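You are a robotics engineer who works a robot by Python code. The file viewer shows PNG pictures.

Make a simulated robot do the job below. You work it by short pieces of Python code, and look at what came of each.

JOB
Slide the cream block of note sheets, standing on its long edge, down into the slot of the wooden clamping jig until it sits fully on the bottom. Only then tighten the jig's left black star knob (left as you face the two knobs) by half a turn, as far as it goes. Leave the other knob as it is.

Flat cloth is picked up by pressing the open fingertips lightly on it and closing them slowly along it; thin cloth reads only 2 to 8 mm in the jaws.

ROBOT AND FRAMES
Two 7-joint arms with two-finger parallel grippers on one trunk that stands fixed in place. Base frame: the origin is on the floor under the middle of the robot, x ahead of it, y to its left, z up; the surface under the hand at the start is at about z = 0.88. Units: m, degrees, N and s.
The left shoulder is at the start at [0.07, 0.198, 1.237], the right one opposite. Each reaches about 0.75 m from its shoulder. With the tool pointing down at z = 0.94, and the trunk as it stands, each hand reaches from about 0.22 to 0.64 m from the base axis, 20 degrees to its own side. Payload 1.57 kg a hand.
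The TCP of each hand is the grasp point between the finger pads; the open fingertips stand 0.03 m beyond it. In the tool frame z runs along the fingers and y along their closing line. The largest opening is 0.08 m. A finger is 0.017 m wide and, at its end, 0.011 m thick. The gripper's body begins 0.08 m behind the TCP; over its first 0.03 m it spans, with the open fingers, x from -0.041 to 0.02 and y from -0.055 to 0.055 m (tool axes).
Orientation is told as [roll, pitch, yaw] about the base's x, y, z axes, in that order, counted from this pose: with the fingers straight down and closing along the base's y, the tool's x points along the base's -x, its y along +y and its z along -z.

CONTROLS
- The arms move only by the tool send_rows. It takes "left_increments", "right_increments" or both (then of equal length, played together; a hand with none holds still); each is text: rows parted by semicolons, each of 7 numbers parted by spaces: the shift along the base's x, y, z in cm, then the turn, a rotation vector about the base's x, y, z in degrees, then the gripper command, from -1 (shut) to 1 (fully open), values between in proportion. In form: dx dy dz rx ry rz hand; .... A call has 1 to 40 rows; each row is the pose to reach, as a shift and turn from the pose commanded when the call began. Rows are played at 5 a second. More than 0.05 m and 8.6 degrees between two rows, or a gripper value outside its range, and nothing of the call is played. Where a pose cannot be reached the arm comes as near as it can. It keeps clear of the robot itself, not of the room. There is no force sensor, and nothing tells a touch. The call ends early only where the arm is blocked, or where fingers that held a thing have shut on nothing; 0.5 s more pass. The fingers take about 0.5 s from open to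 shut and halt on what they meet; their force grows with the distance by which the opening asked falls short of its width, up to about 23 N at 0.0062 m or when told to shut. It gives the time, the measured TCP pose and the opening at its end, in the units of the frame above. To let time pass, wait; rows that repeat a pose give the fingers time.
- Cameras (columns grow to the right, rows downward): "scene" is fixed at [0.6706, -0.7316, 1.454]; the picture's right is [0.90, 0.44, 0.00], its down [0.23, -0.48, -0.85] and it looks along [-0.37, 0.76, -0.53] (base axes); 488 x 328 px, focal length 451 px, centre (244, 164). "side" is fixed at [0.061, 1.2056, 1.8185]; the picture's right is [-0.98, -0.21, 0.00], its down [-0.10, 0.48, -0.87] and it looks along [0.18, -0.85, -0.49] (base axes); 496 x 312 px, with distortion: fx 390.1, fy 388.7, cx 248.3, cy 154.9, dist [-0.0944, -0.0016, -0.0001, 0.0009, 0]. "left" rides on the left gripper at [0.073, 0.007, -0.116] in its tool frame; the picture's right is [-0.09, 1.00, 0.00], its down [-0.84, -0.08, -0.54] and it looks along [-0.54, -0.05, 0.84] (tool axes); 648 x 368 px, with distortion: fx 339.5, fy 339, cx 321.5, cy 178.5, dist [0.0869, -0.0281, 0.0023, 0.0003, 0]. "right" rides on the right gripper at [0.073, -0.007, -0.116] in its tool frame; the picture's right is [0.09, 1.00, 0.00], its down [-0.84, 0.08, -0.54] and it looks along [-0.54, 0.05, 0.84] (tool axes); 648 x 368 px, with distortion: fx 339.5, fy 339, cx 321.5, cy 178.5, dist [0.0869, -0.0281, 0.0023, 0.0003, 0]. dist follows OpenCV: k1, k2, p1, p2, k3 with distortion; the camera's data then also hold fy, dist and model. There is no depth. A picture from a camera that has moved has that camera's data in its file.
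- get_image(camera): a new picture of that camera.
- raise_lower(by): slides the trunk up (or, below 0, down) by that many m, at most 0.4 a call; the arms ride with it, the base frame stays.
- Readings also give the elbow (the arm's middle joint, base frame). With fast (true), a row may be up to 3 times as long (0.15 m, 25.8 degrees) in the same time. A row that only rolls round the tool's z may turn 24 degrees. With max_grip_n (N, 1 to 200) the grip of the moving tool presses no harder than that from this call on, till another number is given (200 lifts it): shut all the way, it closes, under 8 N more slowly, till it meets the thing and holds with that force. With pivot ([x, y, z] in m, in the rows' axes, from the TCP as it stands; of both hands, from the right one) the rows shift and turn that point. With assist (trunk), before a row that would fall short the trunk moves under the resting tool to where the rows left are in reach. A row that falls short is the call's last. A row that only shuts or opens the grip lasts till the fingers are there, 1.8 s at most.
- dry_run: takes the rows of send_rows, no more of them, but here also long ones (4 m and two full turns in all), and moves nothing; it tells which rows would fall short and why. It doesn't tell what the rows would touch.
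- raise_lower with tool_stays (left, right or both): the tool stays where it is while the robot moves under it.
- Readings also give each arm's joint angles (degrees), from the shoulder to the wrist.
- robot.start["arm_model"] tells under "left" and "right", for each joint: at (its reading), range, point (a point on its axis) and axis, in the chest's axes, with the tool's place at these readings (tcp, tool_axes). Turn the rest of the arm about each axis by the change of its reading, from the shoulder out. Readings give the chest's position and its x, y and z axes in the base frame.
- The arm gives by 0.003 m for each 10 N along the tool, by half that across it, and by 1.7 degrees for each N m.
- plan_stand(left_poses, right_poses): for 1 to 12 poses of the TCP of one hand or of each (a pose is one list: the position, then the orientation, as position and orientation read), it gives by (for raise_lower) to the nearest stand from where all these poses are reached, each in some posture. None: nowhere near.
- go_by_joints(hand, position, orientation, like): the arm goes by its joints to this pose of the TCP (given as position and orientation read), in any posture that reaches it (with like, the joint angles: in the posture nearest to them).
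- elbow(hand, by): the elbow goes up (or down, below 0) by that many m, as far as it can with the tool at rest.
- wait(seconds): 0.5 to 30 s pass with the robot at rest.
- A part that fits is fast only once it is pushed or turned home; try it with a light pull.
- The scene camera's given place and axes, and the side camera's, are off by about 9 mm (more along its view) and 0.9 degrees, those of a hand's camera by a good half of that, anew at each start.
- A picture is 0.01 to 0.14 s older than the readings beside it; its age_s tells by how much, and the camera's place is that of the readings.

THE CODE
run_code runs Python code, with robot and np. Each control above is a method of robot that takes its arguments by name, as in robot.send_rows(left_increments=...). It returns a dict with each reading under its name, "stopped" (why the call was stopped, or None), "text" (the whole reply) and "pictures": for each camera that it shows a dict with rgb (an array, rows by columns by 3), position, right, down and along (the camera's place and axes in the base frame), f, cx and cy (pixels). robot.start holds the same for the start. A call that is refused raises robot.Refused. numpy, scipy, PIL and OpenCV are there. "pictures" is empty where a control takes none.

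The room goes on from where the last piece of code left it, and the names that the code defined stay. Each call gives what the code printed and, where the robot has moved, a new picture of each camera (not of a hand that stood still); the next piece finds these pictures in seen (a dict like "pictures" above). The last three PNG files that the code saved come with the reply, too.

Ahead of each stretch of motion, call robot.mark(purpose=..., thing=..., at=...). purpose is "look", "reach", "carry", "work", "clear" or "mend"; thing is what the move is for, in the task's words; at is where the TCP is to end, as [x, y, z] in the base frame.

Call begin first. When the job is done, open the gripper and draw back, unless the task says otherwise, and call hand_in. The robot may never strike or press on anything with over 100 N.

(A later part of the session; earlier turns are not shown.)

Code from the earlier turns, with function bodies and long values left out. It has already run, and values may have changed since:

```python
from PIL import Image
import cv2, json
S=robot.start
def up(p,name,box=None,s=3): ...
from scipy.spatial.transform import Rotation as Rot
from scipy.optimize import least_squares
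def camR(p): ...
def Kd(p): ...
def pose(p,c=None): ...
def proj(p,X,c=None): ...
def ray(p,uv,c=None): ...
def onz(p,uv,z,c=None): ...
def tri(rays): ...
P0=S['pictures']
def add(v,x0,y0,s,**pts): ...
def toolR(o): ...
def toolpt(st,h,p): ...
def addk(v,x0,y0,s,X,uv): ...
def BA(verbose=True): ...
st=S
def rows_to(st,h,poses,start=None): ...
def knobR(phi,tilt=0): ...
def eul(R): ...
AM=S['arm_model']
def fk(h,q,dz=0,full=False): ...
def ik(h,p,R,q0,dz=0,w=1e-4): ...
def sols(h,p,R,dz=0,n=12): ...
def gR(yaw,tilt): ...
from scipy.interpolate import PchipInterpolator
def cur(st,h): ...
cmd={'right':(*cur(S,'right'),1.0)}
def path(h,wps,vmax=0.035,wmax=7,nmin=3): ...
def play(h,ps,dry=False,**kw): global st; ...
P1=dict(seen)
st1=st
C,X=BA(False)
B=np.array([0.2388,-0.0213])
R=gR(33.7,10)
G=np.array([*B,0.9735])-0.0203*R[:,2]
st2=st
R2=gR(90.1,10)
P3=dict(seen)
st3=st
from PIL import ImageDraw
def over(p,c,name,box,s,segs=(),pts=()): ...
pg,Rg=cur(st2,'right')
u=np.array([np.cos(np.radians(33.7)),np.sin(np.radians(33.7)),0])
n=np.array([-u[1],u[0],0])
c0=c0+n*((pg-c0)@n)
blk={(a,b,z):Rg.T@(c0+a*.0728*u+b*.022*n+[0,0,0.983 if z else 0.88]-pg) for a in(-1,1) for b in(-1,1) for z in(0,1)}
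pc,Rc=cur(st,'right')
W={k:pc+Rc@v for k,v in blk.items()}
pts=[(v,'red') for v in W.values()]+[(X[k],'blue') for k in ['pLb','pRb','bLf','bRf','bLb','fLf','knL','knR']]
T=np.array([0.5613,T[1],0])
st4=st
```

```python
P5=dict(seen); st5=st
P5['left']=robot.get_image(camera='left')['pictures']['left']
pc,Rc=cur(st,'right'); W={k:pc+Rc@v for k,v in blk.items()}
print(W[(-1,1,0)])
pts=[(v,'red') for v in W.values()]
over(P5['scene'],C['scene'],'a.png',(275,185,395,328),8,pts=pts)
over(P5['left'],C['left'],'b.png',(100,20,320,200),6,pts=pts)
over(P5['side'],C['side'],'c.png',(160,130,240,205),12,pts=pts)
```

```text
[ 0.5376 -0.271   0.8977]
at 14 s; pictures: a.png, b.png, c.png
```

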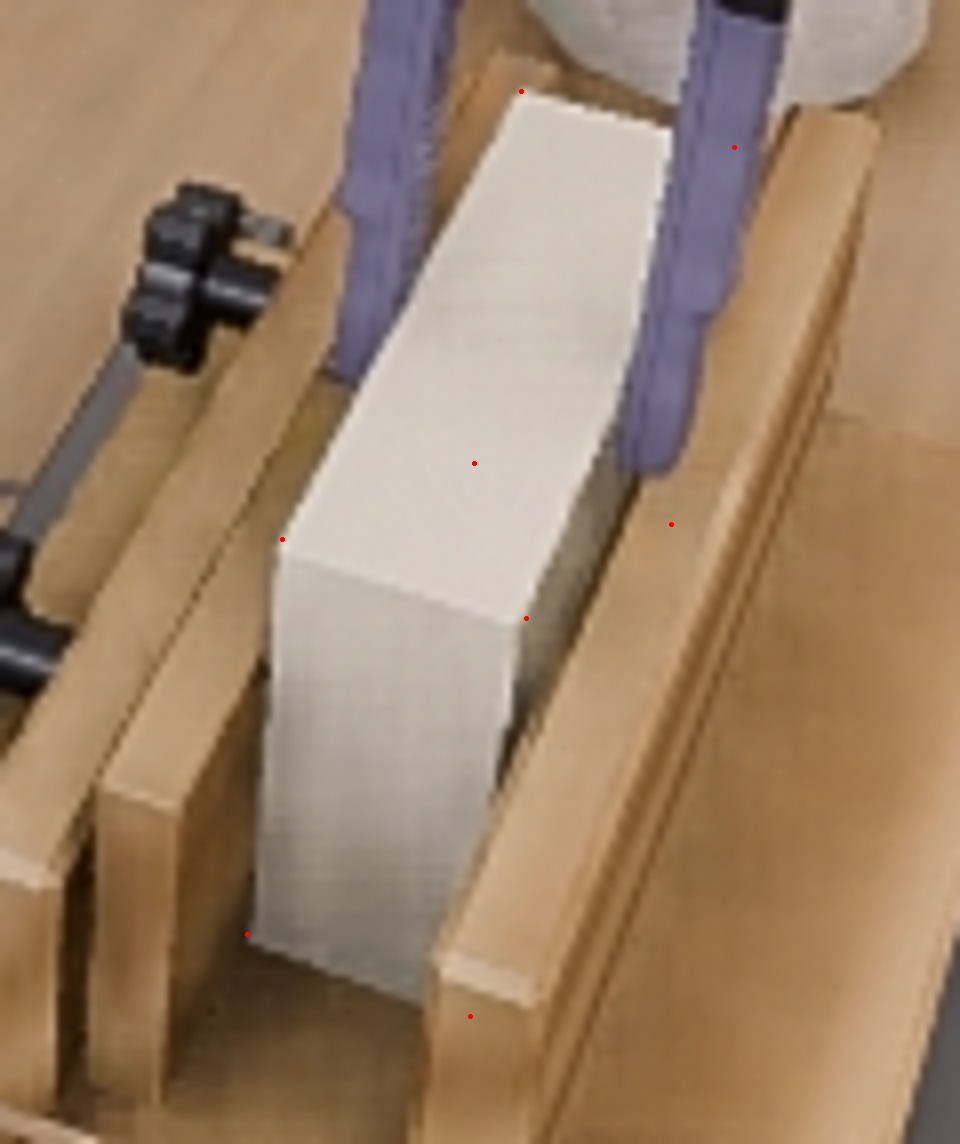

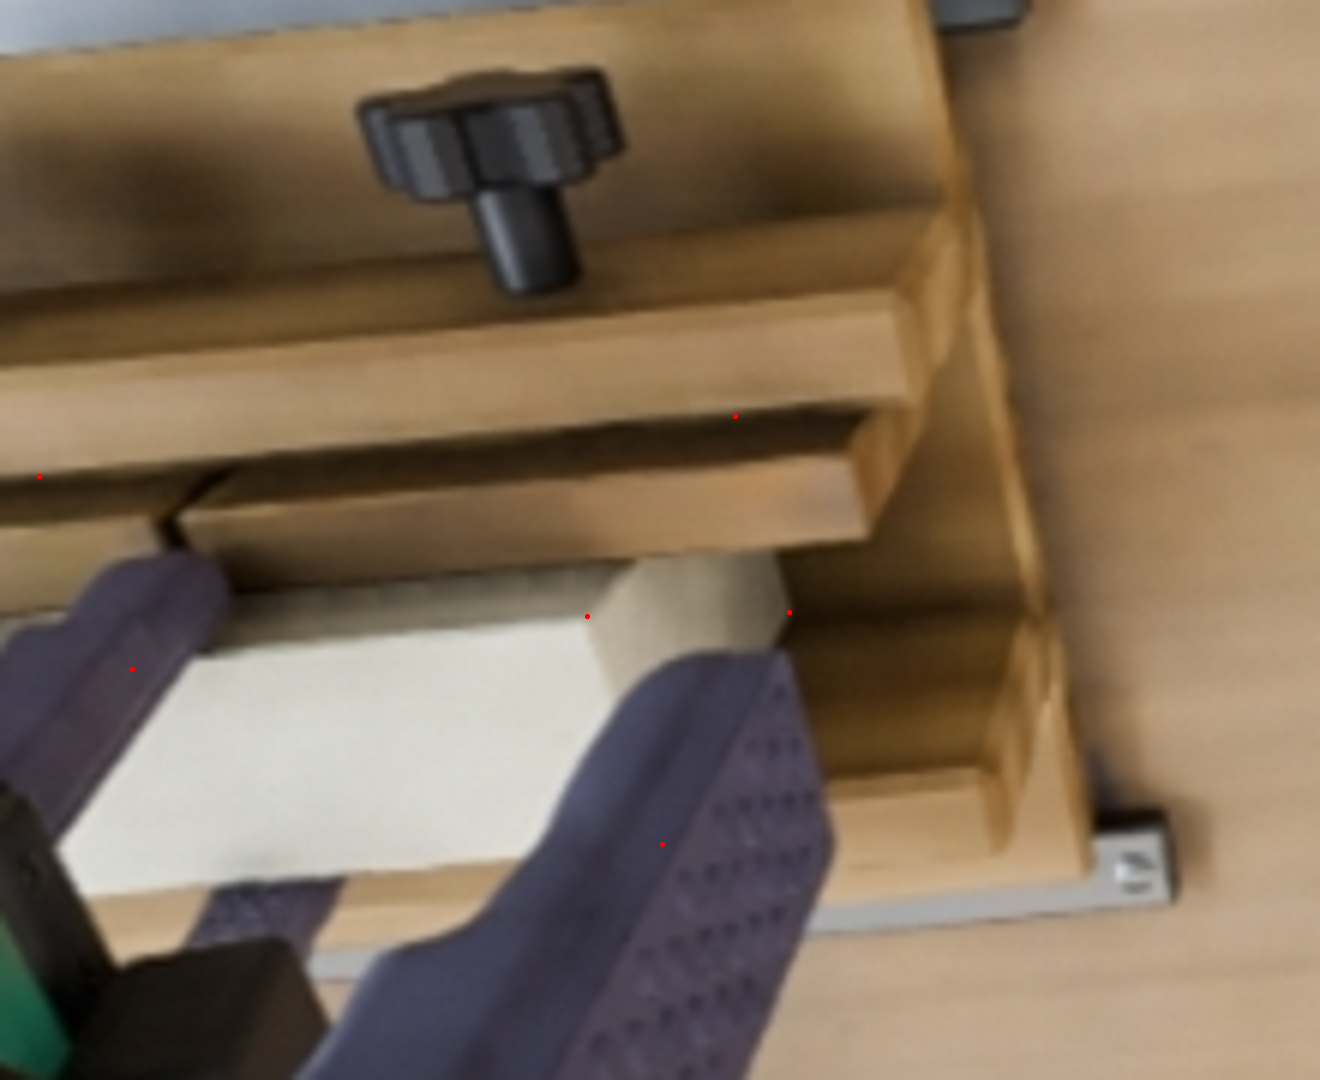

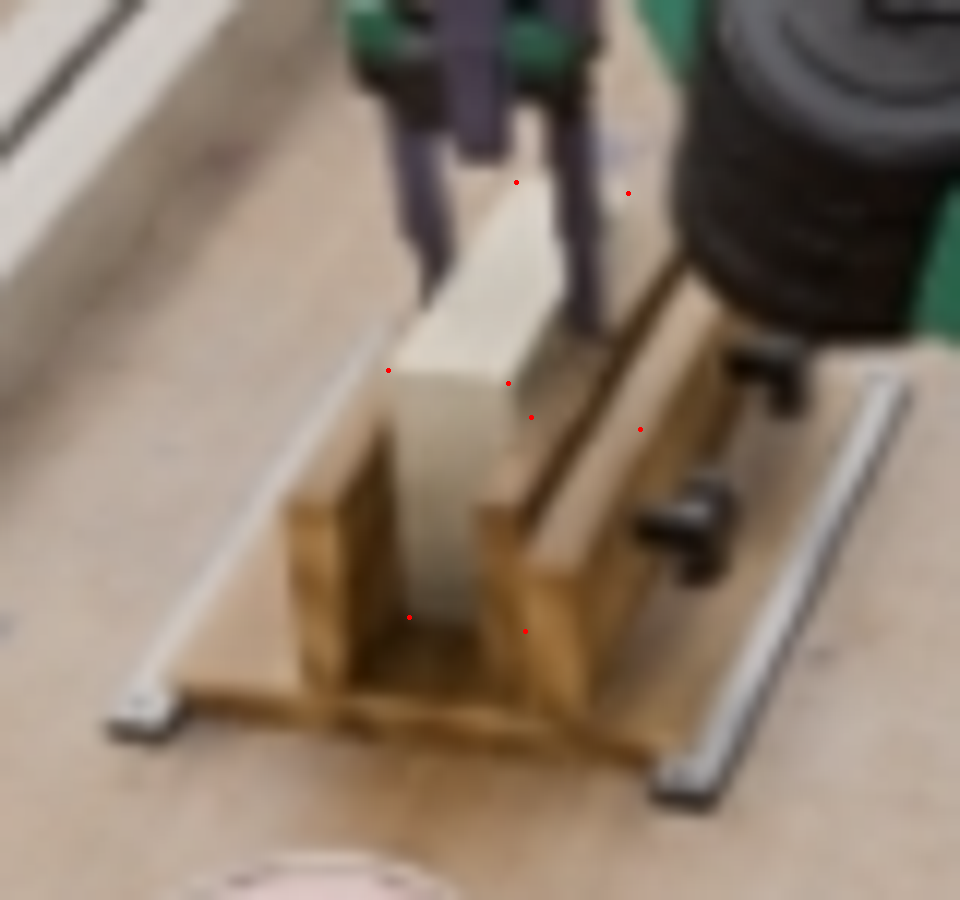

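```python
robot.mark(purpose='work',thing='cream block of note sheets',at=[float(T[0]),float(T[1]),1.0095])
play('right',[(T+[0,0,1.0107],R2,-1),(T+[0,0,1.0095],R2,-1)]);
```

```text
clock: 15.0
left_position: [0.4754, 0.0066, 1.2173]
left_orientation: [0.1, 0.2, 0.1]
left_grip_width: 0.0798
left_joint angles: [103.1, 11.9, -68.9, 79.3, 99.1, -115.4, 71.8]
left_elbow: [0.3111, 0.2239, 1.3029]
right_position: [0.5599, -0.1951, 1.0126]
right_orientation: [0.0, 10.1, 89.9]
right_grip_width: 0.0438
right_joint angles: [96.0, 30.8, -103.1, 77.9, 90.0, -88.6, -43.3]
right_elbow: [0.2995, -0.3029, 1.2557]
right joints allow a turn about the tool's z of: [210.0, -120.0]
trunk travel left (down, up): [-0.811, 0.129]
chest position: [0.0042, -0.0011, 1.237]
chest axes: [[1.0, -0.0001, -0.0033], [0.0001, 1.0, 0.0008], [0.0033, -0.0008, 1.0]]
at 15 s; pictures: scene, side
```

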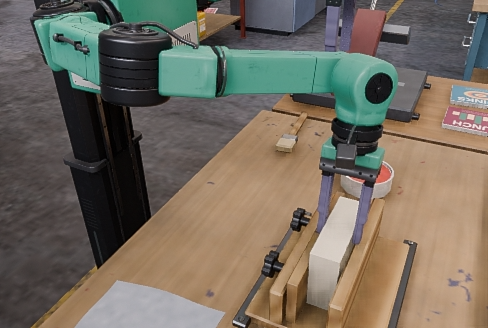

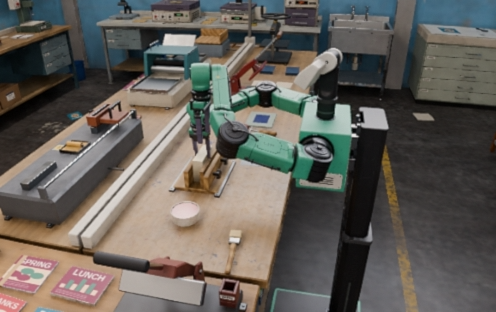

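```python
kv=[('left',P0['left']),('right',P0['right']),('right',P1['right']),('scene',P1['scene']),('left',P5['left'])]
def rect(p,c,x,yc,zc,half=0.035,n=420):
    g=np.linspace(half,-half,n); Y,Z=np.meshgrid(yc+g,zc+g)
    uv=proj(p,np.c_[np.full(n*n,x),Y.ravel(),Z.ravel()],c).reshape(n,n,2).astype(np.float32)-0.5
    return cv2.remap(p['rgb'].astype(np.uint8),uv[...,0],uv[...,1],cv2.INTER_CUBIC)
Image.fromarray(rect(P1['right'],C['right'],0.467,-0.14,0.94,n=700)).save('a.png')
th=np.linspace(0,2*np.pi,24,endpoint=False)
def cyl(x0,x1,y,z,r): return np.vstack([np.c_[np.full(24,x),y+r*np.cos(th),z+r*np.sin(th)] for x in(x0,x1)])
def parts(q,N):
    x0,t,y,z,rc,rl,r0,ph=q[:8]
    L=[cyl(x0,x0+t,y+rc*np.cos(ph+2*np.pi*i/N),z+rc*np.sin(ph+2*np.pi*i/N),rl) for i in range(N)]
    return L+[cyl(x0,x0+t,y,z,r0),cyl(x0+t,0.501,y,z,0.0075)]
def sil(p,c,q,N,box,sh=(0,0),s=6):
    m=np.zeros(((box[3]-box[1])*s,(box[2]-box[0])*s),np.uint8)
    for V in parts(q,N):
        uv=((proj(p,V,c)+sh-box[:2])*s-0.5).astype(np.float32)
        cv2.fillConvexPoly(m,np.round(cv2.convexHull(uv)*16).astype(np.int32),255,cv2.LINE_8,4)
    return cv2.GaussianBlur(m.astype(np.float32)/255,(0,0),s*0.7)
def mask(p,box,s=6):
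    im=np.array(Image.fromarray(p['rgb'].astype(np.uint8)).crop(box).resize(((box[2]-box[0])*s,(box[3]-box[1])*s),Image.BICUBIC)).astype(float)
    ch=im[...,0]-im[...,2]
    return cv2.GaussianBlur((((ch<30)&(im[...,0]<140))|(im[...,0]<50)).astype(np.float32),(0,0),s*0.7),im
D=[]
for cn,p in kv[:4]:
    u0=proj(p,[0.478,-0.14,0.94],C[cn])[0]; hw=38 if cn!='scene' else 18
    box=(max(0,int(u0[0]-hw)),max(0,int(u0[1]-hw)),int(u0[0]+hw+8),int(u0[1]+hw)); D.append((cn,p,box,*mask(p,box)))
from scipy.optimize import minimize
sc=np.array([1e-3]*7+[0.08]+[0.7]*6)
best={}
for N in (5,6):
    for ph in np.arange(0,2*np.pi/N,2*np.pi/N/3):
        q0=np.array([0.467,0.013,-0.1397,0.9405,0.016,0.006,0.015,ph]+[0]*6)
        def res(x):
            q=q0+x*sc
            return np.concatenate([(sil(p,C[cn],q,N,box,q[8+2*i:10+2*i])-m)[::3,::3].ravel() for i,(cn,p,box,m,_) in enumerate(D[:3])]+[q[8:]*1.0])
        def jac(x): return np.array([(res(x+e*.3)-res(x-e*.3))/.6 for e in np.eye(14)]).T
        o=least_squares(res,np.zeros(14),jac,max_nfev=15); q=q0+o.x*sc
        print(N,round(o.cost,1),q[:7],np.degrees(q[7]),q[8:])
        if N not in best or o.cost<best[N][0]: best[N]=(o.cost,q)
ims=[]
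for N in (5,6):
    q=best[N][1]; row=[]
    for i,(cn,p,box,m,im) in enumerate(D):
        e=sil(p,C[cn],q,N,box,q[8+2*i:10+2*i] if i<3 else (0,0)); im=im.astype(np.uint8).copy()
        cs,_=cv2.findContours((e>.5).astype(np.uint8),cv2.RETR_LIST,cv2.CHAIN_APPROX_NONE); cv2.drawContours(im,cs,-1,(0,255,0),1); row.append(cv2.resize(im,(400,400)))
    ims.append(np.hstack(row))
Image.fromarray(np.vstack(ims)).save('b.png')
up(P3['scene'],'c.png',(290,0,430,200),6)
```

```text
5 3984.2 [ 0.47    0.011  -0.1384  0.936   0.0006  0.019   0.0204] 2.3383630010767624 [-2.5494 -0.1686  0.7155  0.7192  0.5824 -1.8571]
5 3661.5 [ 0.4691  0.0124 -0.1389  0.934   0.0148  0.0066  0.0147] 36.47999759803357 [-2.8547  0.5378  1.5769  1.5502  0.9279 -0.869 ]
5 3661.4 [ 0.4691  0.0124 -0.1389  0.9343  0.0148  0.0067  0.0147] 36.58113660400059 [-2.7645  0.4771  1.4874  1.4581  1.1139 -1.0633]
6 3870.5 [ 0.4696  0.0121 -0.1399  0.9365  0.0142  0.0071  0.0162] 21.497701495846858 [-0.9959 -0.4417  1.7851  0.6976  2.0241 -1.5042]
6 3869.9 [ 0.4695  0.012  -0.14    0.9373  0.0138  0.0074  0.0155] 21.65383862091932 [-0.6471 -0.4609  1.5479  0.5156  2.6481 -1.9366]
6 3868.8 [ 0.4695  0.012  -0.1403  0.9369  0.0138  0.0075  0.016 ] 21.607123654936313 [-0.4856 -0.4564  2.0185  0.6109  2.8384 -1.4263]
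at 15 s; pictures: a.png, b.png, c.png
```

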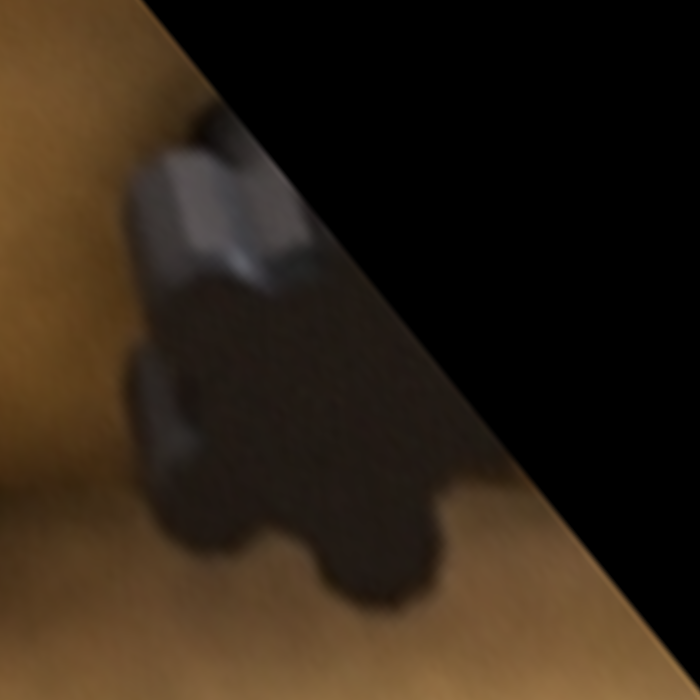

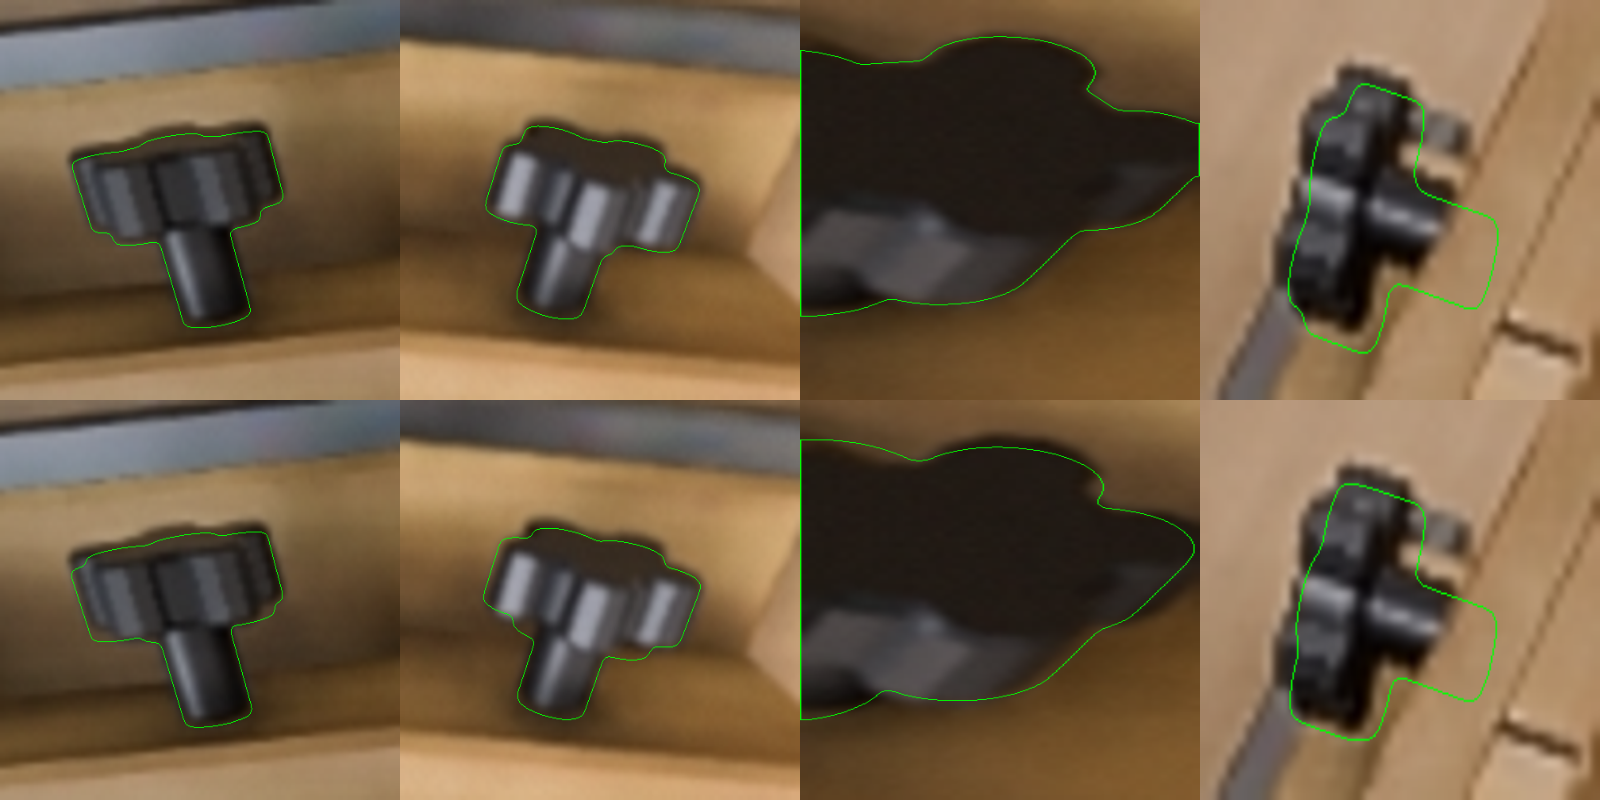

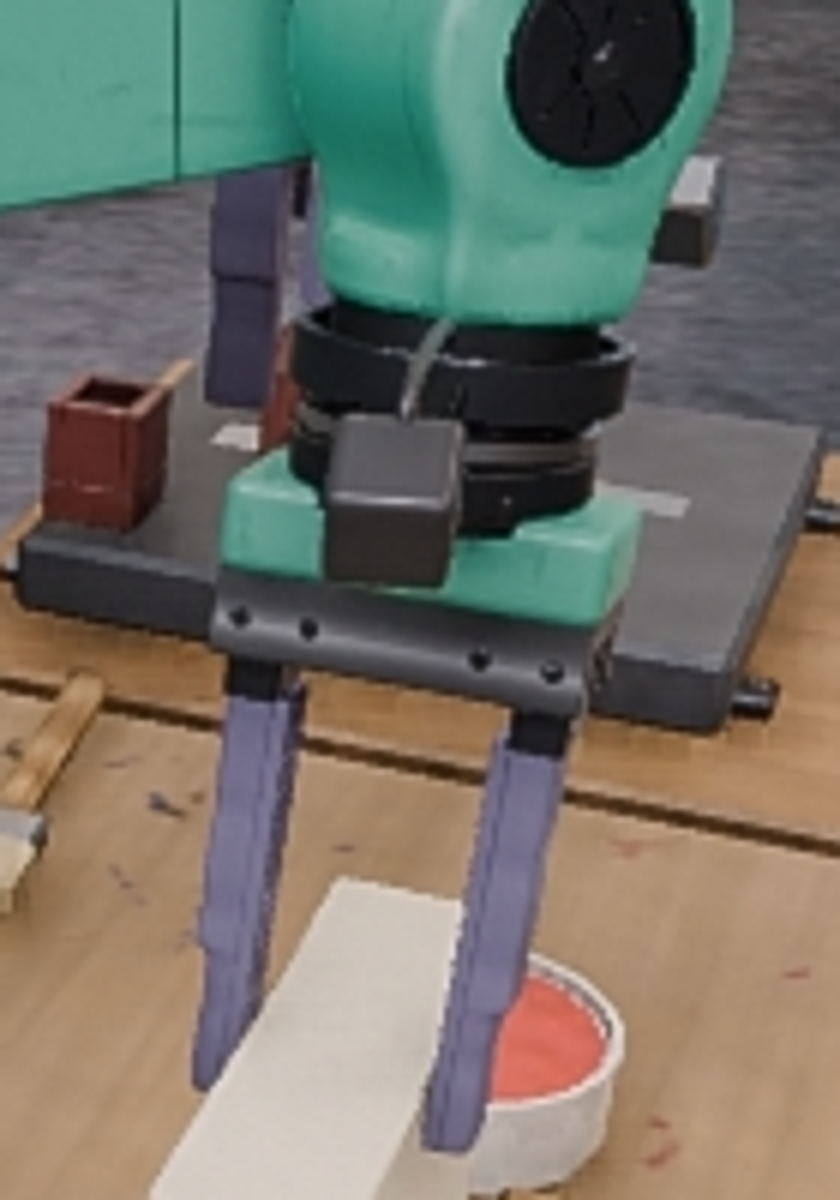

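```python
for uv in [(372,58),(612,283)]: print('edge',onz(P1['right'],uv,0.88,C['right']))
def kR(phi,pitch=3): return Rot.from_euler('y',pitch,degrees=True).as_matrix()@knobR(phi)
def geo(q,dz):
    P,Rt,pt,ax=fk('right',q,dz,True); w=pt[5]
    e=pt[4]+ax[4]*((w-pt[4])@ax[4]); o=(e-w)/np.linalg.norm(e-w)
    return P,Rt,pt[3],w,e,np.degrees(np.arctan2(o[2],-o[1]))
def ikA(p,R,al,q0,dz):
    rg=np.array(AM['right']['range'])
    def r(q):
        P,Rt,el,w,e,a=geo(q,dz); return np.r_[(P-p)*10,Rot.from_matrix(Rt@R.T).as_rotvec(),(a-al)*0.005]
    o=least_squares(r,q0,bounds=(rg[:,0],rg[:,1]),max_nfev=80); return o.x,np.linalg.norm(o.fun)
for dz in (0,0.06,0.12):
    for al in (-15,0,15):
        for q0 in ([-15,0,0,80,0,-30,-70],[-15,0,0,80,160,-30,-70]):
            q,e=ikA(np.array([0.456,-0.139,0.938]),kR(-71.5),al,np.array(q0,float),dz); g=geo(q,dz)
            if e<0.02: print(dz,al,np.round(q),round(e,3),'elbow',g[2],'end',g[4])
```

```text
edge [ 0.1817 -0.0109  0.88  ]
edge [0.1892 0.342  0.88  ]
0 15 [-31.  -1.  -0. 118. 164.  -1. -56.] 0.0 elbow [-0.0359 -0.1942  1.009 ] end [ 0.2471 -0.1944  0.9638]
0 15 [-31.  -1.  -0. 118. 164.  -1. -56.] 0.0 elbow [-0.0359 -0.1942  1.009 ] end [ 0.2471 -0.1944  0.9638]
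0.06 15 [-28.  -4.   2. 103. 161. -12. -56.] 0.0 elbow [-0.0213 -0.1805  1.0634] end [ 0.247  -0.1944  0.9638]
0.06 15 [-28.  -4.   2. 103. 161. -12. -56.] 0.0 elbow [-0.0213 -0.1805  1.0634] end [ 0.247  -0.1944  0.9638]
0.12 15 [-21.  -8.   7.  86. 158. -24. -56.] 0.0 elbow [ 0.0057 -0.1677  1.1159] end [ 0.247  -0.1944  0.9638]
0.12 15 [-21.  -8.   7.  86. 158. -24. -56.] 0.0 elbow [ 0.0057 -0.1677  1.1159] end [ 0.247  -0.1944  0.9638]
at 15 s; pictures: none, as the robot has not moved
```

```python
KP=np.array([0.456,-0.139,0.938])
QA={}
q=np.array([-31,-1,0,118,160,-1,-56.])
for al in (30,45,60,75,90,100,110,120):
    q,e=ikA(KP,kR(-71.5),al,q,0); g=geo(q,0); QA[al]=q
    print(al,np.round(q),round(e,3),'elbow',g[2],'end',g[4])
def step(q,p,R,dz=0):
    rg=np.array(AM['right']['range']); q=q.copy()
    for it in range(8):
        P,Rt,pt,ax=fk('right',q,dz,True); J=np.vstack([np.cross(ax,P-pt).T,ax.T]); e=np.r_[p-P,Rot.from_matrix(R@Rt.T).as_rotvec()]
        d=np.degrees(np.linalg.pinv(J,1e-4)@e); bad=(q+d<rg[:,0])|(q+d>rg[:,1])
        if bad.any(): J[:,bad]=0; d=np.degrees(np.linalg.pinv(J,1e-4)@e)
        q=np.clip(q+d,rg[:,0],rg[:,1])
    return q,np.linalg.norm(e)
for al in (60,90,100):
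    q=QA[al]; print('roll from',al)
    for i,f in enumerate(np.arange(-71.5,115,5)):
        q,e=step(q,KP,kR(f))
        if i%9==0: g=geo(q,0); print(f,np.round(q),round(e,4),round(g[5]),g[2],g[4])
```

```text
30 [-32.  -0.  -2. 121. 149.   3. -41.] 0.0 elbow [-0.0369 -0.1956  1.0094] end [ 0.2478 -0.1887  0.9776]
45 [-31.   2.  -4. 123. 134.   7. -26.] 0.0 elbow [-0.0365 -0.203   1.0093] end [ 0.2484 -0.1796  0.9895]
60 [-30.   7.  -9. 125. 121.  13. -11.] 0.0 elbow [-0.0319 -0.2237  1.0085] end [ 0.2489 -0.1677  0.9986]
75 [-26.  20. -18. 125. 114.  27.   4.] 0.0 elbow [-0.0097 -0.2763  1.0116] end [ 0.2492 -0.1539  1.0044]
90 [ -8.  43. -41. 125. 117.  52.  19.] 0.0 elbow [ 0.0651 -0.3557  1.0408] end [ 0.2494 -0.139   1.0064]
100 [ 20.  53. -72. 124. 124.  69.  29.] 0.0 elbow [ 0.1375 -0.3824  1.0794] end [ 0.2493 -0.1291  1.0055]
110 [  51.   51. -104.  123.  133.   83.   38.] 0.0 elbow [ 0.2037 -0.3767  1.1205] end [ 0.2492 -0.1194  1.0029]
120 [  71.   42. -126.  122.  143.   94.   48.] 0.0 elbow [ 0.2537 -0.3498  1.156 ] end [ 0.249  -0.1103  0.9987]
roll from 60
-71.5 [-30.   7.  -9. 125. 121.  13. -11.] 0.0 60 [-0.0319 -0.2237  1.0085] [ 0.2489 -0.1677  0.9986]
-26.5 [-32.   1.  -3. 122. 139.   5.  13.] 0.0 39 [-0.0369 -0.1993  1.0094] [ 0.2482 -0.1834  0.9854]
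18.5 [-31.  -1.  -1. 118. 161.   0.  37.] 0.0 18 [-0.0362 -0.1942  1.0091] [ 0.2472 -0.1936  0.9669]
63.5 [-31.  -1.  -0. 118. 163.  -0.  79.] 0.0 16 [-0.036  -0.1942  1.009 ] [ 0.2471 -0.1943  0.9646]
108.5 [-31.  -1.  -0. 118. 163.  -0. 124.] 0.0 16 [-0.036  -0.1942  1.009 ] [ 0.2471 -0.1943  0.9646]
roll from 90
-71.5 [ -8.  43. -41. 125. 117.  52.  19.] 0.0 90 [ 0.0651 -0.3557  1.0408] [ 0.2494 -0.139   1.0064]
-26.5 [-13.  39. -35. 125. 116.  47.  61.] 0.0 87 [ 0.0457 -0.342   1.0319] [ 0.2494 -0.142   1.0063]
18.5 [-18.  33. -29. 125. 114.  40. 102.] 0.0 83 [ 0.0245 -0.3225  1.023 ] [ 0.2493 -0.1457  1.006 ]
63.5 [-23.  25. -22. 125. 114.  32. 142.] 0.0 79 [ 0.0019 -0.2949  1.015 ] [ 0.2493 -0.1506  1.0052]
108.5 [-30.   8. -10. 125. 120.  14. 171.] 0.0 62 [-0.0305 -0.2286  1.0085] [ 0.249  -0.166   0.9996]
roll from 100
-71.5 [ 20.  53. -72. 124. 124.  69.  29.] 0.0 100 [ 0.1375 -0.3824  1.0794] [ 0.2493 -0.1291  1.0055]
-26.5 [ 15.  52. -66. 124. 123.  67.  72.] 0.0 98 [ 0.1255 -0.3804  1.0725] [ 0.2493 -0.1307  1.0058]
18.5 [  9.  51. -60. 125. 122.  64. 115.] 0.0 97 [ 0.1127 -0.3773  1.0655] [ 0.2494 -0.1325  1.006 ]
63.5 [  4.  49. -54. 125. 120.  60. 158.] 0.0 95 [ 0.0989 -0.3727  1.058 ] [ 0.2494 -0.1344  1.0062]
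108.5 [-30.   8. -10. 125. 120.  14. 170.] 0.0 61 [-0.031  -0.2269  1.0085] [ 0.2489 -0.1666  0.9993]
at 15 s; pictures: none, as the robot has not moved
```

```python
qn=np.array(st['right_joint angles'],float)
for lift in ([T[0]-0.01,T[1],1.07],[0.50,-0.21,1.10]):
  qa,_=step(qn,np.array(lift),R2)
  for pre in ([0.41,-0.139,0.975],):
    qb,e=ikA(np.array(pre),kR(-71.5),52,QA[60],0); print(np.round(qa),np.round(qb),e)
    for s in np.linspace(0,1,11):
        q=qa+(qb-qa)*s; P,Rt,el,w,en,a=geo(q,0); print(round(s,1),'tip',P+.03*Rt[:,2],'cam',P+Rt@[.085,-.007,-.12],'wrist',w,'elbow',el)
```

```text
[ 101.   32. -100.   79.   93.  -95.  -44.] [-43.   6.  -7. 138. 127.  12. -19.] 2.8072278949794e-14
0.0 tip [ 0.5513 -0.2012  1.0405] cam [ 0.5584 -0.2588  1.2029] wrist [ 0.5513 -0.1595  1.2768] elbow [ 0.293  -0.3074  1.2769]
0.1 tip [ 0.5061 -0.0766  0.9632] cam [ 0.5375 -0.1794  1.0982] wrist [ 0.5304 -0.1088  1.1998] elbow [ 0.301  -0.2968  1.2242]
0.2 tip [0.4377 0.0398 0.9327] cam [ 0.4875 -0.1004  1.0202] wrist [ 0.495  -0.0677  1.1395] elbow [ 0.2958 -0.2866  1.1701]
0.3 tip [0.3725 0.1342 0.9505] cam [ 0.4234 -0.0286  0.9766] wrist [ 0.4534 -0.0382  1.0966] elbow [ 0.277  -0.2769  1.1178]
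0.4 tip [0.3336 0.1958 1.0026] cam [0.3621 0.0295 0.9666] wrist [ 0.4122 -0.0213  1.0681] elbow [ 0.2456 -0.2677  1.0709]
0.5 tip [0.3323 0.2184 1.0648] cam [0.3166 0.0684 0.9811] wrist [ 0.3751 -0.0172  1.0491] elbow [ 0.203  -0.2591  1.0324]
0.6 tip [0.3645 0.2011 1.1114] cam [0.2931 0.0848 1.0057] wrist [ 0.3425 -0.0252  1.0345] elbow [ 0.1515 -0.2509  1.005 ]
0.7 tip [0.4131 0.1477 1.1239] cam [0.2892 0.0779 1.0262] wrist [ 0.312  -0.0439  1.0205] elbow [ 0.0939 -0.2433  0.9907]
0.8 tip [0.4546 0.0662 1.0974] cam [0.2954 0.0492 1.0328] wrist [ 0.2799 -0.0709  1.0062] elbow [ 0.0337 -0.2361  0.991 ]
0.9 tip [ 0.4675 -0.0331  1.0408] cam [0.2996 0.0026 1.023 ] wrist [ 0.2431 -0.1037  0.9934] elbow [-0.0255 -0.2291  1.0064]
1.0 tip [ 0.44   -0.139   0.9734] cam [ 0.2912 -0.0562  1.0016] wrist [ 0.2003 -0.139   0.9859] elbow [-0.0798 -0.2224  1.0364]
[107.  44. -99.  98.  96. -99. -37.] [-43.   6.  -7. 138. 127.  12. -19.] 2.8072278949794e-14
0.0 tip [ 0.5    -0.2152  1.0705] cam [ 0.5071 -0.2729  1.2329] wrist [ 0.5    -0.1735  1.3068] elbow [ 0.2621 -0.3516  1.2904]
0.1 tip [ 0.4655 -0.0995  1.0035] cam [ 0.4969 -0.1989  1.141 ] wrist [ 0.488  -0.1261  1.241 ] elbow [ 0.2791 -0.3379  1.2436]
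0.2 tip [0.4065 0.0109 0.9743] cam [ 0.459  -0.1245  1.0675] wrist [ 0.463  -0.0874  1.1858] elbow [ 0.2829 -0.3242  1.1917]
0.3 tip [0.3459 0.1034 0.9882] cam [ 0.405  -0.0552  1.0219] wrist [ 0.431  -0.059   1.1431] elbow [ 0.2724 -0.3106  1.1386]
0.4 tip [0.3068 0.1674 1.0365] cam [0.3495 0.0029 1.0064] wrist [ 0.3976 -0.0417  1.1116] elbow [ 0.2472 -0.2972  1.0885]
0.5 tip [0.304  0.1958 1.098 ] cam [0.3062 0.0446 1.0149] wrist [ 0.3665 -0.0357  1.0876] elbow [ 0.2086 -0.2841  1.0455]
0.6 tip [0.3375 0.186  1.1464] cam [0.2834 0.0659 1.0349] wrist [ 0.3382 -0.0405  1.0671] elbow [ 0.1588 -0.2712  1.0133]
0.7 tip [0.3925 0.14   1.1598] cam [0.2808 0.0651 1.0517] wrist [ 0.3109 -0.0551  1.0464] elbow [ 0.1008 -0.2587  0.9948]
0.8 tip [0.444  0.0641 1.1288] cam [0.2903 0.0424 1.0535] wrist [ 0.281  -0.0778  1.0246] elbow [ 0.0388 -0.2464  0.9921]
0.9 tip [ 0.4659 -0.0324  1.0598] cam [0.2983 0.0005 1.0355] wrist [ 0.2448 -0.1066  1.0031] elbow [-0.023  -0.2343  1.0061]
1.0 tip [ 0.44   -0.139   0.9734] cam [ 0.2912 -0.0562  1.0016] wrist [ 0.2003 -0.139   0.9859] elbow [-0.0798 -0.2224  1.0364]
at 15 s; pictures: none, as the robot has not moved
```

```python
def stepw(q,p,R,w):
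    rg=np.array(AM['right']['range']); q=q.copy()
    for it in range(8):
        P,Rt,pt,ax=fk('right',q,0,True); J=np.vstack([np.cross(ax,P-pt).T,ax.T])*w; e=np.r_[p-P,Rot.from_matrix(R@Rt.T).as_rotvec()]
        f=lambda J: np.degrees(w*(J.T@np.linalg.solve(J@J.T+1e-4*np.eye(6),e)))
        d=f(J); bad=(q+d<rg[:,0])|(q+d>rg[:,1])
        if bad.any(): J[:,bad]=0; d=f(J)
        q=np.clip(q+d,rg[:,0],rg[:,1])
    return q,np.linalg.norm(e)
def sim(ps,w=np.ones(7),every=3,q=None):
    q=np.array(st['right_joint angles'],float) if q is None else q
    for i,(p,Rr,g) in enumerate(ps):
        q,e=stepw(q,np.array(p),Rr,w)
        if (every and i%every==0) or i==len(ps)-1:
            P,Rt,el,wr,en,a=geo(q,0); print(i,np.round(q),round(e,3),'a',round(a),'tcp',P.round(3),'t',Rt[:,2].round(2),'cam',(P+Rt@[.085,-.007,-.12]).round(2),'el',el.round(2),'end',en.round(2))
    return q
L1=np.array([T[0]-0.003,T[1],1.055]); qa,_=step(qn,L1,R2)
PRE=np.array([0.41,-0.139,0.975])
qb,e=ikA(PRE,kR(-71.5,6),110,QA[110],0); print(qb,e)
cp=PchipInterpolator([0,.25,.6,1],[L1,[0.51,-0.175,1.075],[0.445,-0.145,1.04],PRE])
wps=[(L1,R2,0.45)]; q=qa.copy()
for s in np.linspace(0,1,13)[1:]:
    qr=qa+(qb-qa)*s
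    o=least_squares(lambda x: np.r_[(fk('right',np.r_[x,qr[4:]])[0]-cp(s))*1000,0.05*(x-qr[:4])],qr[:4])
    q=np.r_[o.x,qr[4:]]; P,Rt=fk('right',q); Rt=Rot.from_matrix(Rt).as_matrix(); wps.append((cp(s),Rt,0.45)); print(np.round(q),Rt[:,2].round(2),Rt[:,0].round(2))
ps=path('right',wps,wmax=7.5); print(len(ps), np.degrees(Rot.from_matrix(wps[-1][1]@R2.T).magnitude()))
sim(ps); sim(ps,np.array([.5,.5,.7,.7,1,1,1]),0);
```

```text
[  69.3247   52.5827 -121.9725  138.3822  141.3575   95.4964   38.3889] 4.501453261365538e-13
[ 105.   47. -104.   96.   97.  -77.  -38.] [ 0.15  0.08 -0.99] [-0.05 -1.   -0.09]
[ 106.   61. -104.  108.  101.  -62.  -31.] [ 0.27  0.35 -0.9 ] [-0.17 -0.9  -0.41]
[ 103.   73. -103.  117.  105.  -46.  -24.] [ 0.38  0.57 -0.73] [-0.31 -0.67 -0.68]
[  97.   82. -104.  125.  109.  -30.  -17.] [ 0.47  0.69 -0.55] [-0.43 -0.36 -0.82]
[  92.   88. -106.  131.  113.  -14.  -10.] [ 0.57  0.73 -0.38] [-0.54 -0.03 -0.84]
[  87.   90. -109.  136.  117.    1.   -3.] [ 0.66  0.71 -0.25] [-0.6   0.3  -0.74]
[  82.   90. -113.  140.  121.   17.    4.] [ 0.76  0.64 -0.15] [-0.6   0.57 -0.56]
[  79.   87. -116.  143.  125.   33.   11.] [ 0.84  0.53 -0.1 ] [-0.53  0.78 -0.34]
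[  76.   81. -119.  144.  129.   48.   18.] [ 0.91  0.41 -0.09] [-0.42  0.9  -0.12]
[  74.   74. -121.  145.  133.   64.   24.] [ 0.96  0.28 -0.09] [-0.27  0.96  0.07]
[  72.   64. -122.  143.  137.   80.   31.] [ 0.98  0.15 -0.11] [-0.12  0.97  0.21]
[  69.   53. -122.  138.  141.   95.   38.] [ 0.99  0.   -0.1 ] [0.03 0.95 0.32]
32 159.58583179205428
0 [  97.   30. -103.   76.   91.  -90.  -45.] 0.0 a -170 tcp [ 0.561 -0.196  1.025] t [ 0.   -0.17 -0.98] cam [ 0.57 -0.26  1.16] el [ 0.3  -0.3   1.26] end [ 0.52 -0.12  1.22]
3 [100.  43. -98.  91.  93. -85. -40.] 0.0 a -174 tcp [ 0.547 -0.191  1.064] t [ 0.11  0.01 -0.99] cam [ 0.54 -0.28  1.18] el [ 0.27 -0.35  1.27] end [ 0.48 -0.15  1.27]
6 [ 97.  59. -93. 106.  96. -69. -32.] 0.0 a 177 tcp [ 0.529 -0.183  1.072] t [ 0.24  0.3  -0.92] cam [ 0.49 -0.3   1.15] el [ 0.22 -0.4   1.25] end [ 0.44 -0.21  1.27]
9 [ 92.  72. -91. 116. 101. -52. -25.] 0.0 a 166 tcp [ 0.513 -0.176  1.075] t [ 0.36  0.53 -0.77] cam [ 0.45 -0.3   1.11] el [ 0.18 -0.43  1.24] end [ 0.4  -0.25  1.25]
12 [ 87.  81. -92. 124. 107. -34. -17.] 0.0 a 155 tcp [ 0.496 -0.168  1.072] t [ 0.46  0.68 -0.58] cam [ 0.41 -0.29  1.07] el [ 0.14 -0.44  1.23] end [ 0.36 -0.27  1.21]
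15 [ 82.  88. -95. 131. 112. -15. -10.] 0.0 a 143 tcp [ 0.477 -0.159  1.064] t [ 0.56  0.73 -0.39] cam [ 0.37 -0.25  1.04] el [ 0.11 -0.45  1.23] end [ 0.33 -0.27  1.18]
18 [  77.   90. -100.  136.  117.    2.   -3.] 0.0 a 132 tcp [ 0.459 -0.15   1.052] t [ 0.67  0.7  -0.24] cam [ 0.33 -0.21  1.01] el [ 0.09 -0.45  1.23] end [ 0.3  -0.26  1.14]
21 [  72.   89. -104.  141.  122.   21.    5.] 0.0 a 124 tcp [ 0.444 -0.145  1.039] t [ 0.78  0.61 -0.14] cam [ 0.3  -0.17  1.01] el [ 0.1  -0.45  1.22] end [ 0.27 -0.24  1.11]
24 [  68.   85. -108.  144.  127.   40.   13.] 0.0 a 116 tcp [ 0.432 -0.142  1.025] t [ 0.88  0.46 -0.09] cam [ 0.29 -0.13  1.01] el [ 0.11 -0.44  1.21] end [ 0.24 -0.22  1.1 ]
27 [  70.   73. -118.  144.  133.   64.   25.] 0.003 a 111 tcp [ 0.422 -0.14   1.002] t [ 0.96  0.27 -0.09] cam [ 0.28 -0.09  1.01] el [ 0.16 -0.43  1.19] end [ 0.22 -0.18  1.08]
30 [  61.   59. -113.  140.  137.   88.   33.] 0.0 a 106 tcp [ 0.411 -0.139  0.979] t [ 0.99  0.03 -0.1 ] cam [ 0.29 -0.06  1.01] el [ 0.2  -0.4   1.15] end [ 0.21 -0.13  1.06]
31 [  59.   57. -112.  139.  138.   91.   34.] 0.0 a 106 tcp [ 0.41  -0.139  0.975] t [ 0.99  0.   -0.1 ] cam [ 0.29 -0.06  1.01] el [ 0.2  -0.39  1.15] end [ 0.21 -0.12  1.05]
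31 [  73.   50. -126.  138.  143.   97.   40.] 0.0 a 112 tcp [ 0.41  -0.139  0.975] t [ 0.99  0.   -0.1 ] cam [ 0.29 -0.06  1.01] el [ 0.23 -0.38  1.17] end [ 0.21 -0.12  1.05]
at 15 s; pictures: none, as the robot has not moved
```

```python
PRE=np.array([0.418,-0.139,0.968])
qb,e=ikA(PRE,kR(-71.5,6),110,QA[110],0)
cp=PchipInterpolator([0,.25,.6,1],[L1,[0.515,-0.165,1.068],[0.455,-0.125,1.025],PRE])
wps=[(L1,R2,0.45)]
for s in np.linspace(0,1,13)[1:]:
    qr=qa+(qb-qa)*s
    o=least_squares(lambda x: np.r_[(fk('right',np.r_[x,qr[4:]])[0]-cp(s))*1000,0.05*(x-qr[:4])],qr[:4])
    q=np.r_[o.x,qr[4:]]; wps.append((cp(s),Rot.from_matrix(fk('right',q)[1]).as_matrix(),0.45-0.18*s))
wps[-1]=(PRE,kR(-71.5,6),0.27)
rel=[(T+[0,0,1.012],R2,-1),(T+[0,0,1.012],R2,0.45)]
c_=cmd['right']; cmd['right']=rel[-1]; ps=path('right',wps,wmax=7.8); cmd['right']=c_
sim(ps,every=6)
r=play('right',rel+ps,dry=True)
play('right',rel+ps+[(PRE,kR(f,6),.27) for f in (-130,-190,-240)],dry=True);
```

```text
0 [  97.   30. -102.   76.   91.  -90.  -45.] 0.0 a -170 tcp [ 0.561 -0.196  1.027] t [ 0.   -0.17 -0.98] cam [ 0.57 -0.26  1.16] el [ 0.3  -0.3   1.26] end [ 0.52 -0.12  1.23]
6 [ 96.  59. -93. 106.  96. -67. -31.] 0.0 a 176 tcp [ 0.53  -0.176  1.067] t [ 0.25  0.33 -0.91] cam [ 0.49 -0.29  1.15] el [ 0.22 -0.4   1.25] end [ 0.44 -0.21  1.26]
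12 [ 84.  79. -92. 123. 107. -31. -15.] 0.0 a 152 tcp [ 0.498 -0.152  1.063] t [ 0.45  0.7  -0.55] cam [ 0.41 -0.27  1.06] el [ 0.15 -0.44  1.23] end [ 0.37 -0.26  1.2 ]
18 [  85.   84. -112.  134.  120.    8.   -1.] 0.0 a 129 tcp [ 0.463 -0.127  1.034] t [ 0.66  0.72 -0.23] cam [ 0.33 -0.18  1.  ] el [ 0.12 -0.44  1.22] end [ 0.3  -0.24  1.12]
24 [  71.   76. -115.  140.  129.   49.   18.] 0.0 a 114 tcp [ 0.437 -0.126  1.003] t [ 0.9   0.43 -0.1 ] cam [ 0.29 -0.1   1.  ] el [ 0.15 -0.43  1.2 ] end [ 0.24 -0.19  1.08]
30 [  56.   57. -109.  137.  137.   88.   34.] 0.0 a 105 tcp [ 0.418 -0.139  0.968] t [ 0.99  0.   -0.1 ] cam [ 0.3  -0.06  1.  ] el [ 0.2  -0.39  1.14] end [ 0.22 -0.12  1.05]
33 right hand would fall short: row 30, 31, 32 (row 30: joint 3, 5 at its end (1 is at the shoulder); short by 0.007 m and 295.0 degrees; another posture of the arm reaches the last pose; with assist the robot looks for a place from which the rows are in reach)
36 right hand would fall short: row 30, 31, 32, 34 (row 30: joint 3, 5 at its end (1 is at the shoulder); short by 0.007 m and 295.0 degrees; another posture of the arm reaches the last pose; with assist the robot looks for a place from which the rows are in reach)
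at 15 s; pictures: scene, side
```

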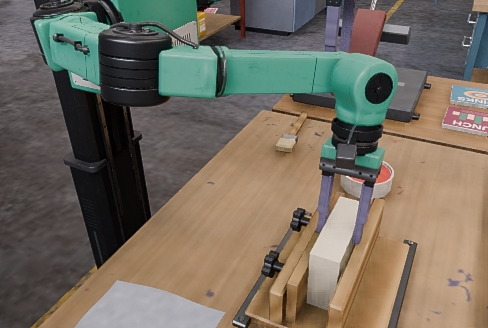

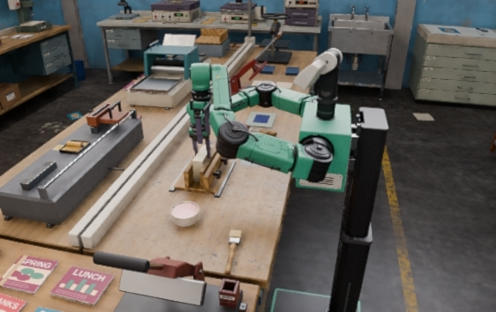

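```python
print(rows_to(st,'right',rel+ps,cmd['right']).replace('; ','\n'))
c_=cmd['right']
Rg0=gR(34.4,10); G0=np.array([0.2405,-0.0242,0.974])-0.02*Rg0[:,2]
hist=[(S,st1,[(G0+[0.02,-0.04,.075],gR(31,9),1),(G0+[0,0,.05],Rg0,1)]),(st1,st2,[(G,R,0)]),(st2,st3,[(G+[0.012,-0.01,0.055],R,-1),([0.33,-0.12,1.118],gR(55,10),-1),([0.47,-0.188,1.128],gR(83,10),-1),(T+[0,0,1.110],R2,-1)]),(st3,st4,[(T+[0,0,1.075],R2,-1)]),(st4,st5,[(T+[0,0,1.012],R2,-1)])]
for a,b,w in hist:
    cmd['right']=(*cur(a,'right'),1); pp=path('right',w); sim(pp,every=0,q=np.array(a['right_joint angles'],float)); print('   real',b['right_joint angles'],b['right_elbow'])
cmd['right']=c_
```

```text
0.000 0.000 0.250 0.000 0.000 0.000 -1.000
0.000 0.000 0.250 0.000 0.000 0.000 0.450
-0.047 0.000 1.760 -0.000 -0.000 0.000 0.450
-0.216 0.000 4.150 -0.000 -0.000 0.000 0.450
-0.682 0.198 4.950 4.787 -2.815 -0.847 0.445
-1.411 0.790 5.244 11.273 -6.629 -1.995 0.438
-2.033 1.262 5.450 17.782 -9.537 -4.248 0.432
-2.575 1.651 5.621 24.311 -11.510 -7.636 0.427
-3.100 2.025 5.732 30.837 -13.470 -11.037 0.421
-3.620 2.390 5.792 37.093 -14.472 -15.243 0.416
-4.131 2.743 5.834 43.282 -15.248 -19.637 0.410
-4.657 3.117 5.850 49.436 -15.941 -24.089 0.405
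-5.211 3.530 5.763 55.154 -15.616 -29.181 0.399
-5.783 3.969 5.571 60.841 -15.235 -34.307 0.393
-6.370 4.429 5.330 66.263 -14.449 -39.674 0.388
-6.980 4.927 4.947 71.265 -13.041 -45.402 0.382
-7.589 5.414 4.487 76.205 -11.548 -51.172 0.376
-8.184 5.870 4.003 80.610 -9.658 -57.319 0.370
-8.769 6.300 3.466 84.810 -7.594 -63.591 0.364
-9.320 6.626 2.932 88.818 -5.466 -69.990 0.358
-9.840 6.907 2.400 92.463 -3.348 -76.653 0.352
-10.327 7.073 1.879 95.974 -1.120 -83.375 0.346
-10.772 7.086 1.394 99.335 0.863 -90.246 0.340
-11.189 7.090 0.926 102.541 2.859 -97.212 0.333
-11.611 7.087 0.428 105.644 4.808 -104.244 0.327
-12.039 7.056 -0.102 108.650 6.672 -111.347 0.320
-12.463 7.005 -0.666 111.612 8.434 -118.482 0.313
-12.886 6.905 -1.272 114.712 9.818 -125.582 0.305
-13.294 6.756 -1.922 118.000 10.854 -132.572 0.297
-13.686 6.513 -2.624 -114.729 -10.556 131.252 0.288
-14.029 6.173 -3.366 -109.589 -9.055 125.837 0.279
-14.235 5.868 -3.884 -106.526 -7.739 121.931 0.273
-14.330 5.697 -4.150 -104.988 -7.100 119.978 0.270
12 [ 95.  30. -88. 141. 106. -92.  77.] 0.0 a 25 tcp [ 0.243 -0.022  1.044] t [-0.14 -0.1  -0.98] cam [ 0.2  -0.06  1.18] el [ 0.3  -0.3   1.26] end [ 0.22 -0.02  1.26]
   real [112.6, 27.7, -98.2, 141.5, 114.4, -78.7, 74.0] [0.2882, -0.2916, 1.323]
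3 [ 108.   24. -108.  141.  103.  -73.   76.] 0.0 a 27 tcp [ 0.242 -0.019  0.993] t [-0.14 -0.1  -0.98] cam [ 0.19 -0.06  1.13] el [ 0.3  -0.28  1.3 ] end [ 0.22 -0.02  1.21]
   real [107.4, 24.3, -107.1, 141.0, 103.0, -73.9, 76.9] [0.3009, -0.2747, 1.3008]
14 [104.  28. -98.  72.  95. -99. -48.] 0.0 a -170 tcp [ 0.561 -0.196  1.11 ] t [ 0.   -0.17 -0.98] cam [ 0.57 -0.26  1.24] el [ 0.3  -0.29  1.29] end [ 0.52 -0.12  1.31]
   real [105.1, 29.8, -98.3, 75.3, 95.3, -99.4, -46.0] [0.2924, -0.297, 1.29]
3 [ 101.   29. -100.   74.   93.  -95.  -46.] 0.0 a -170 tcp [ 0.561 -0.196  1.075] t [ 0.   -0.17 -0.98] cam [ 0.57 -0.26  1.21] el [ 0.3  -0.3   1.28] end [ 0.52 -0.12  1.27]
   real [101.5, 30.8, -99.3, 77.1, 93.0, -95.9, -44.8] [0.2937, -0.303, 1.2768]
3 [  95.   30. -102.   75.   90.  -89.  -45.] 0.0 a -170 tcp [ 0.561 -0.196  1.012] t [ 0.   -0.17 -0.98] cam [ 0.57 -0.26  1.14] el [ 0.3  -0.3   1.25] end [ 0.52 -0.12  1.21]
   real [96.1, 30.9, -103.1, 78.1, 90.1, -88.6, -43.2] [0.2995, -0.3029, 1.2557]
at 15 s; pictures: none, as the robot has not moved
```

```python
def rows_to(st,h,poses,start=None):
    p0=np.array(start[0]); Rs=start[1]; out=[]; prev=np.zeros(3)
    for p,R_,g in poses:
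        d=(np.array(p)-p0)*100; rv=Rot.from_matrix(R_@Rs.T).as_rotvec(degrees=True); m=np.linalg.norm(rv)
        if m>1e-6:
            alt=rv*(m-360)/m
            if np.linalg.norm(alt-prev)<np.linalg.norm(rv-prev): rv=alt
        prev=rv; out.append(' '.join(f'{v:.3f}' for v in [*d,*rv,g]))
    return '; '.join(out)
r=play('right',rel+ps,dry=True)
play('right',rel+ps+[(PRE,kR(f,6),.27) for f in (-100,-130,-160,-190,-220,-240)],dry=True);
play('right',rel+ps+[(KP,kR(f,3),.27) for f in (-71.5,-40,-10,20,50,80,115)],dry=True);
```

```text
33 every row is in reach
39 every row is in reach
40 every row is in reach
at 15 s; pictures: scene, side
```

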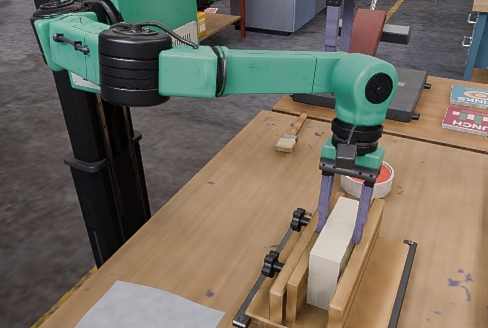

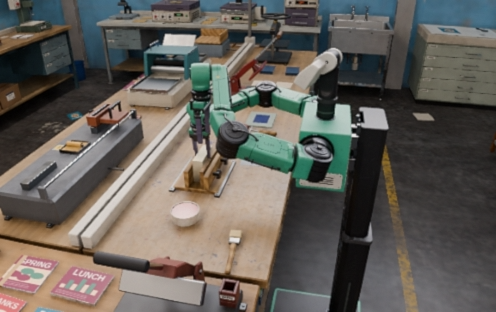

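```python
k=7
mx=max(np.degrees(Rot.from_matrix(p[1]@ps[k-1][1].T).magnitude()) for p in ps[k:]); print(mx)
assert mx<176
robot.mark(purpose='clear',thing='cream block of note sheets',at=[float(v) for v in ps[k-1][0]])
play('right',rel+ps[:k])
if not st['stopped']:
    robot.mark(purpose='reach',thing='left black star knob',at=[0.454,-0.139,0.938])
    play('right',ps[k:])
print(geo(np.array(st['right_joint angles']),0)[2:])
```

```text
172.232270017771
clock: 17.6
left_position: [0.4759, 0.0068, 1.217]
left_orientation: [0.1, 0.2, 0.1]
left_grip_width: 0.0798
left_joint angles: [103.0, 11.8, -69.0, 79.0, 99.0, -115.3, 71.6]
left_elbow: [0.3093, 0.2234, 1.3031]
right_position: [0.5289, -0.176, 1.0686]
right_orientation: [-10.9, -21.9, 79.6]
right_grip_width: 0.058
right_joint angles: [96.3, 59.6, -92.5, 108.0, 95.7, -67.5, -29.6]
right_elbow: [0.2194, -0.3995, 1.2527]
right joints allow a turn about the tool's z of: [200.0, -140.0]
trunk travel left (down, up): [-0.811, 0.129]
chest position: [0.0039, -0.0009, 1.237]
chest axes: [[1.0, 0.0, -0.0031], [0.0, 1.0, 0.0007], [0.0031, -0.0007, 1.0]]
clock: 23.6
left_position: [0.4755, 0.0069, 1.2172]
left_orientation: [0.1, 0.2, 0.1]
left_grip_width: 0.0798
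left_joint angles: [103.0, 11.7, -68.8, 78.7, 98.8, -115.5, 71.5]
left_elbow: [0.3118, 0.2214, 1.3022]
right_position: [0.4179, -0.1386, 0.9695]
right_orientation: [83.6, 18.3, -92.0]
right_grip_width: 0.0518
right_joint angles: [60.6, 55.7, -113.1, 137.5, 138.5, 90.9, 34.8]
right_elbow: [0.2053, -0.3918, 1.1462]
right joints allow a turn about the tool's z of: [140.0, -230.0]
trunk travel left (down, up): [-0.811, 0.129]
chest position: [0.0027, -0.0005, 1.2345]
chest axes: [[1.0, 0.0, -0.0025], [0.0, 1.0, 0.0006], [0.0025, -0.0006, 1.0]]
(array([ 0.2058, -0.3904,  1.148 ]), array([ 0.2059, -0.1379,  0.9938]), array([ 0.2118, -0.1217,  1.0486]), np.float64(106.48715326339283))
at 24 s; pictures: scene, right, side
```

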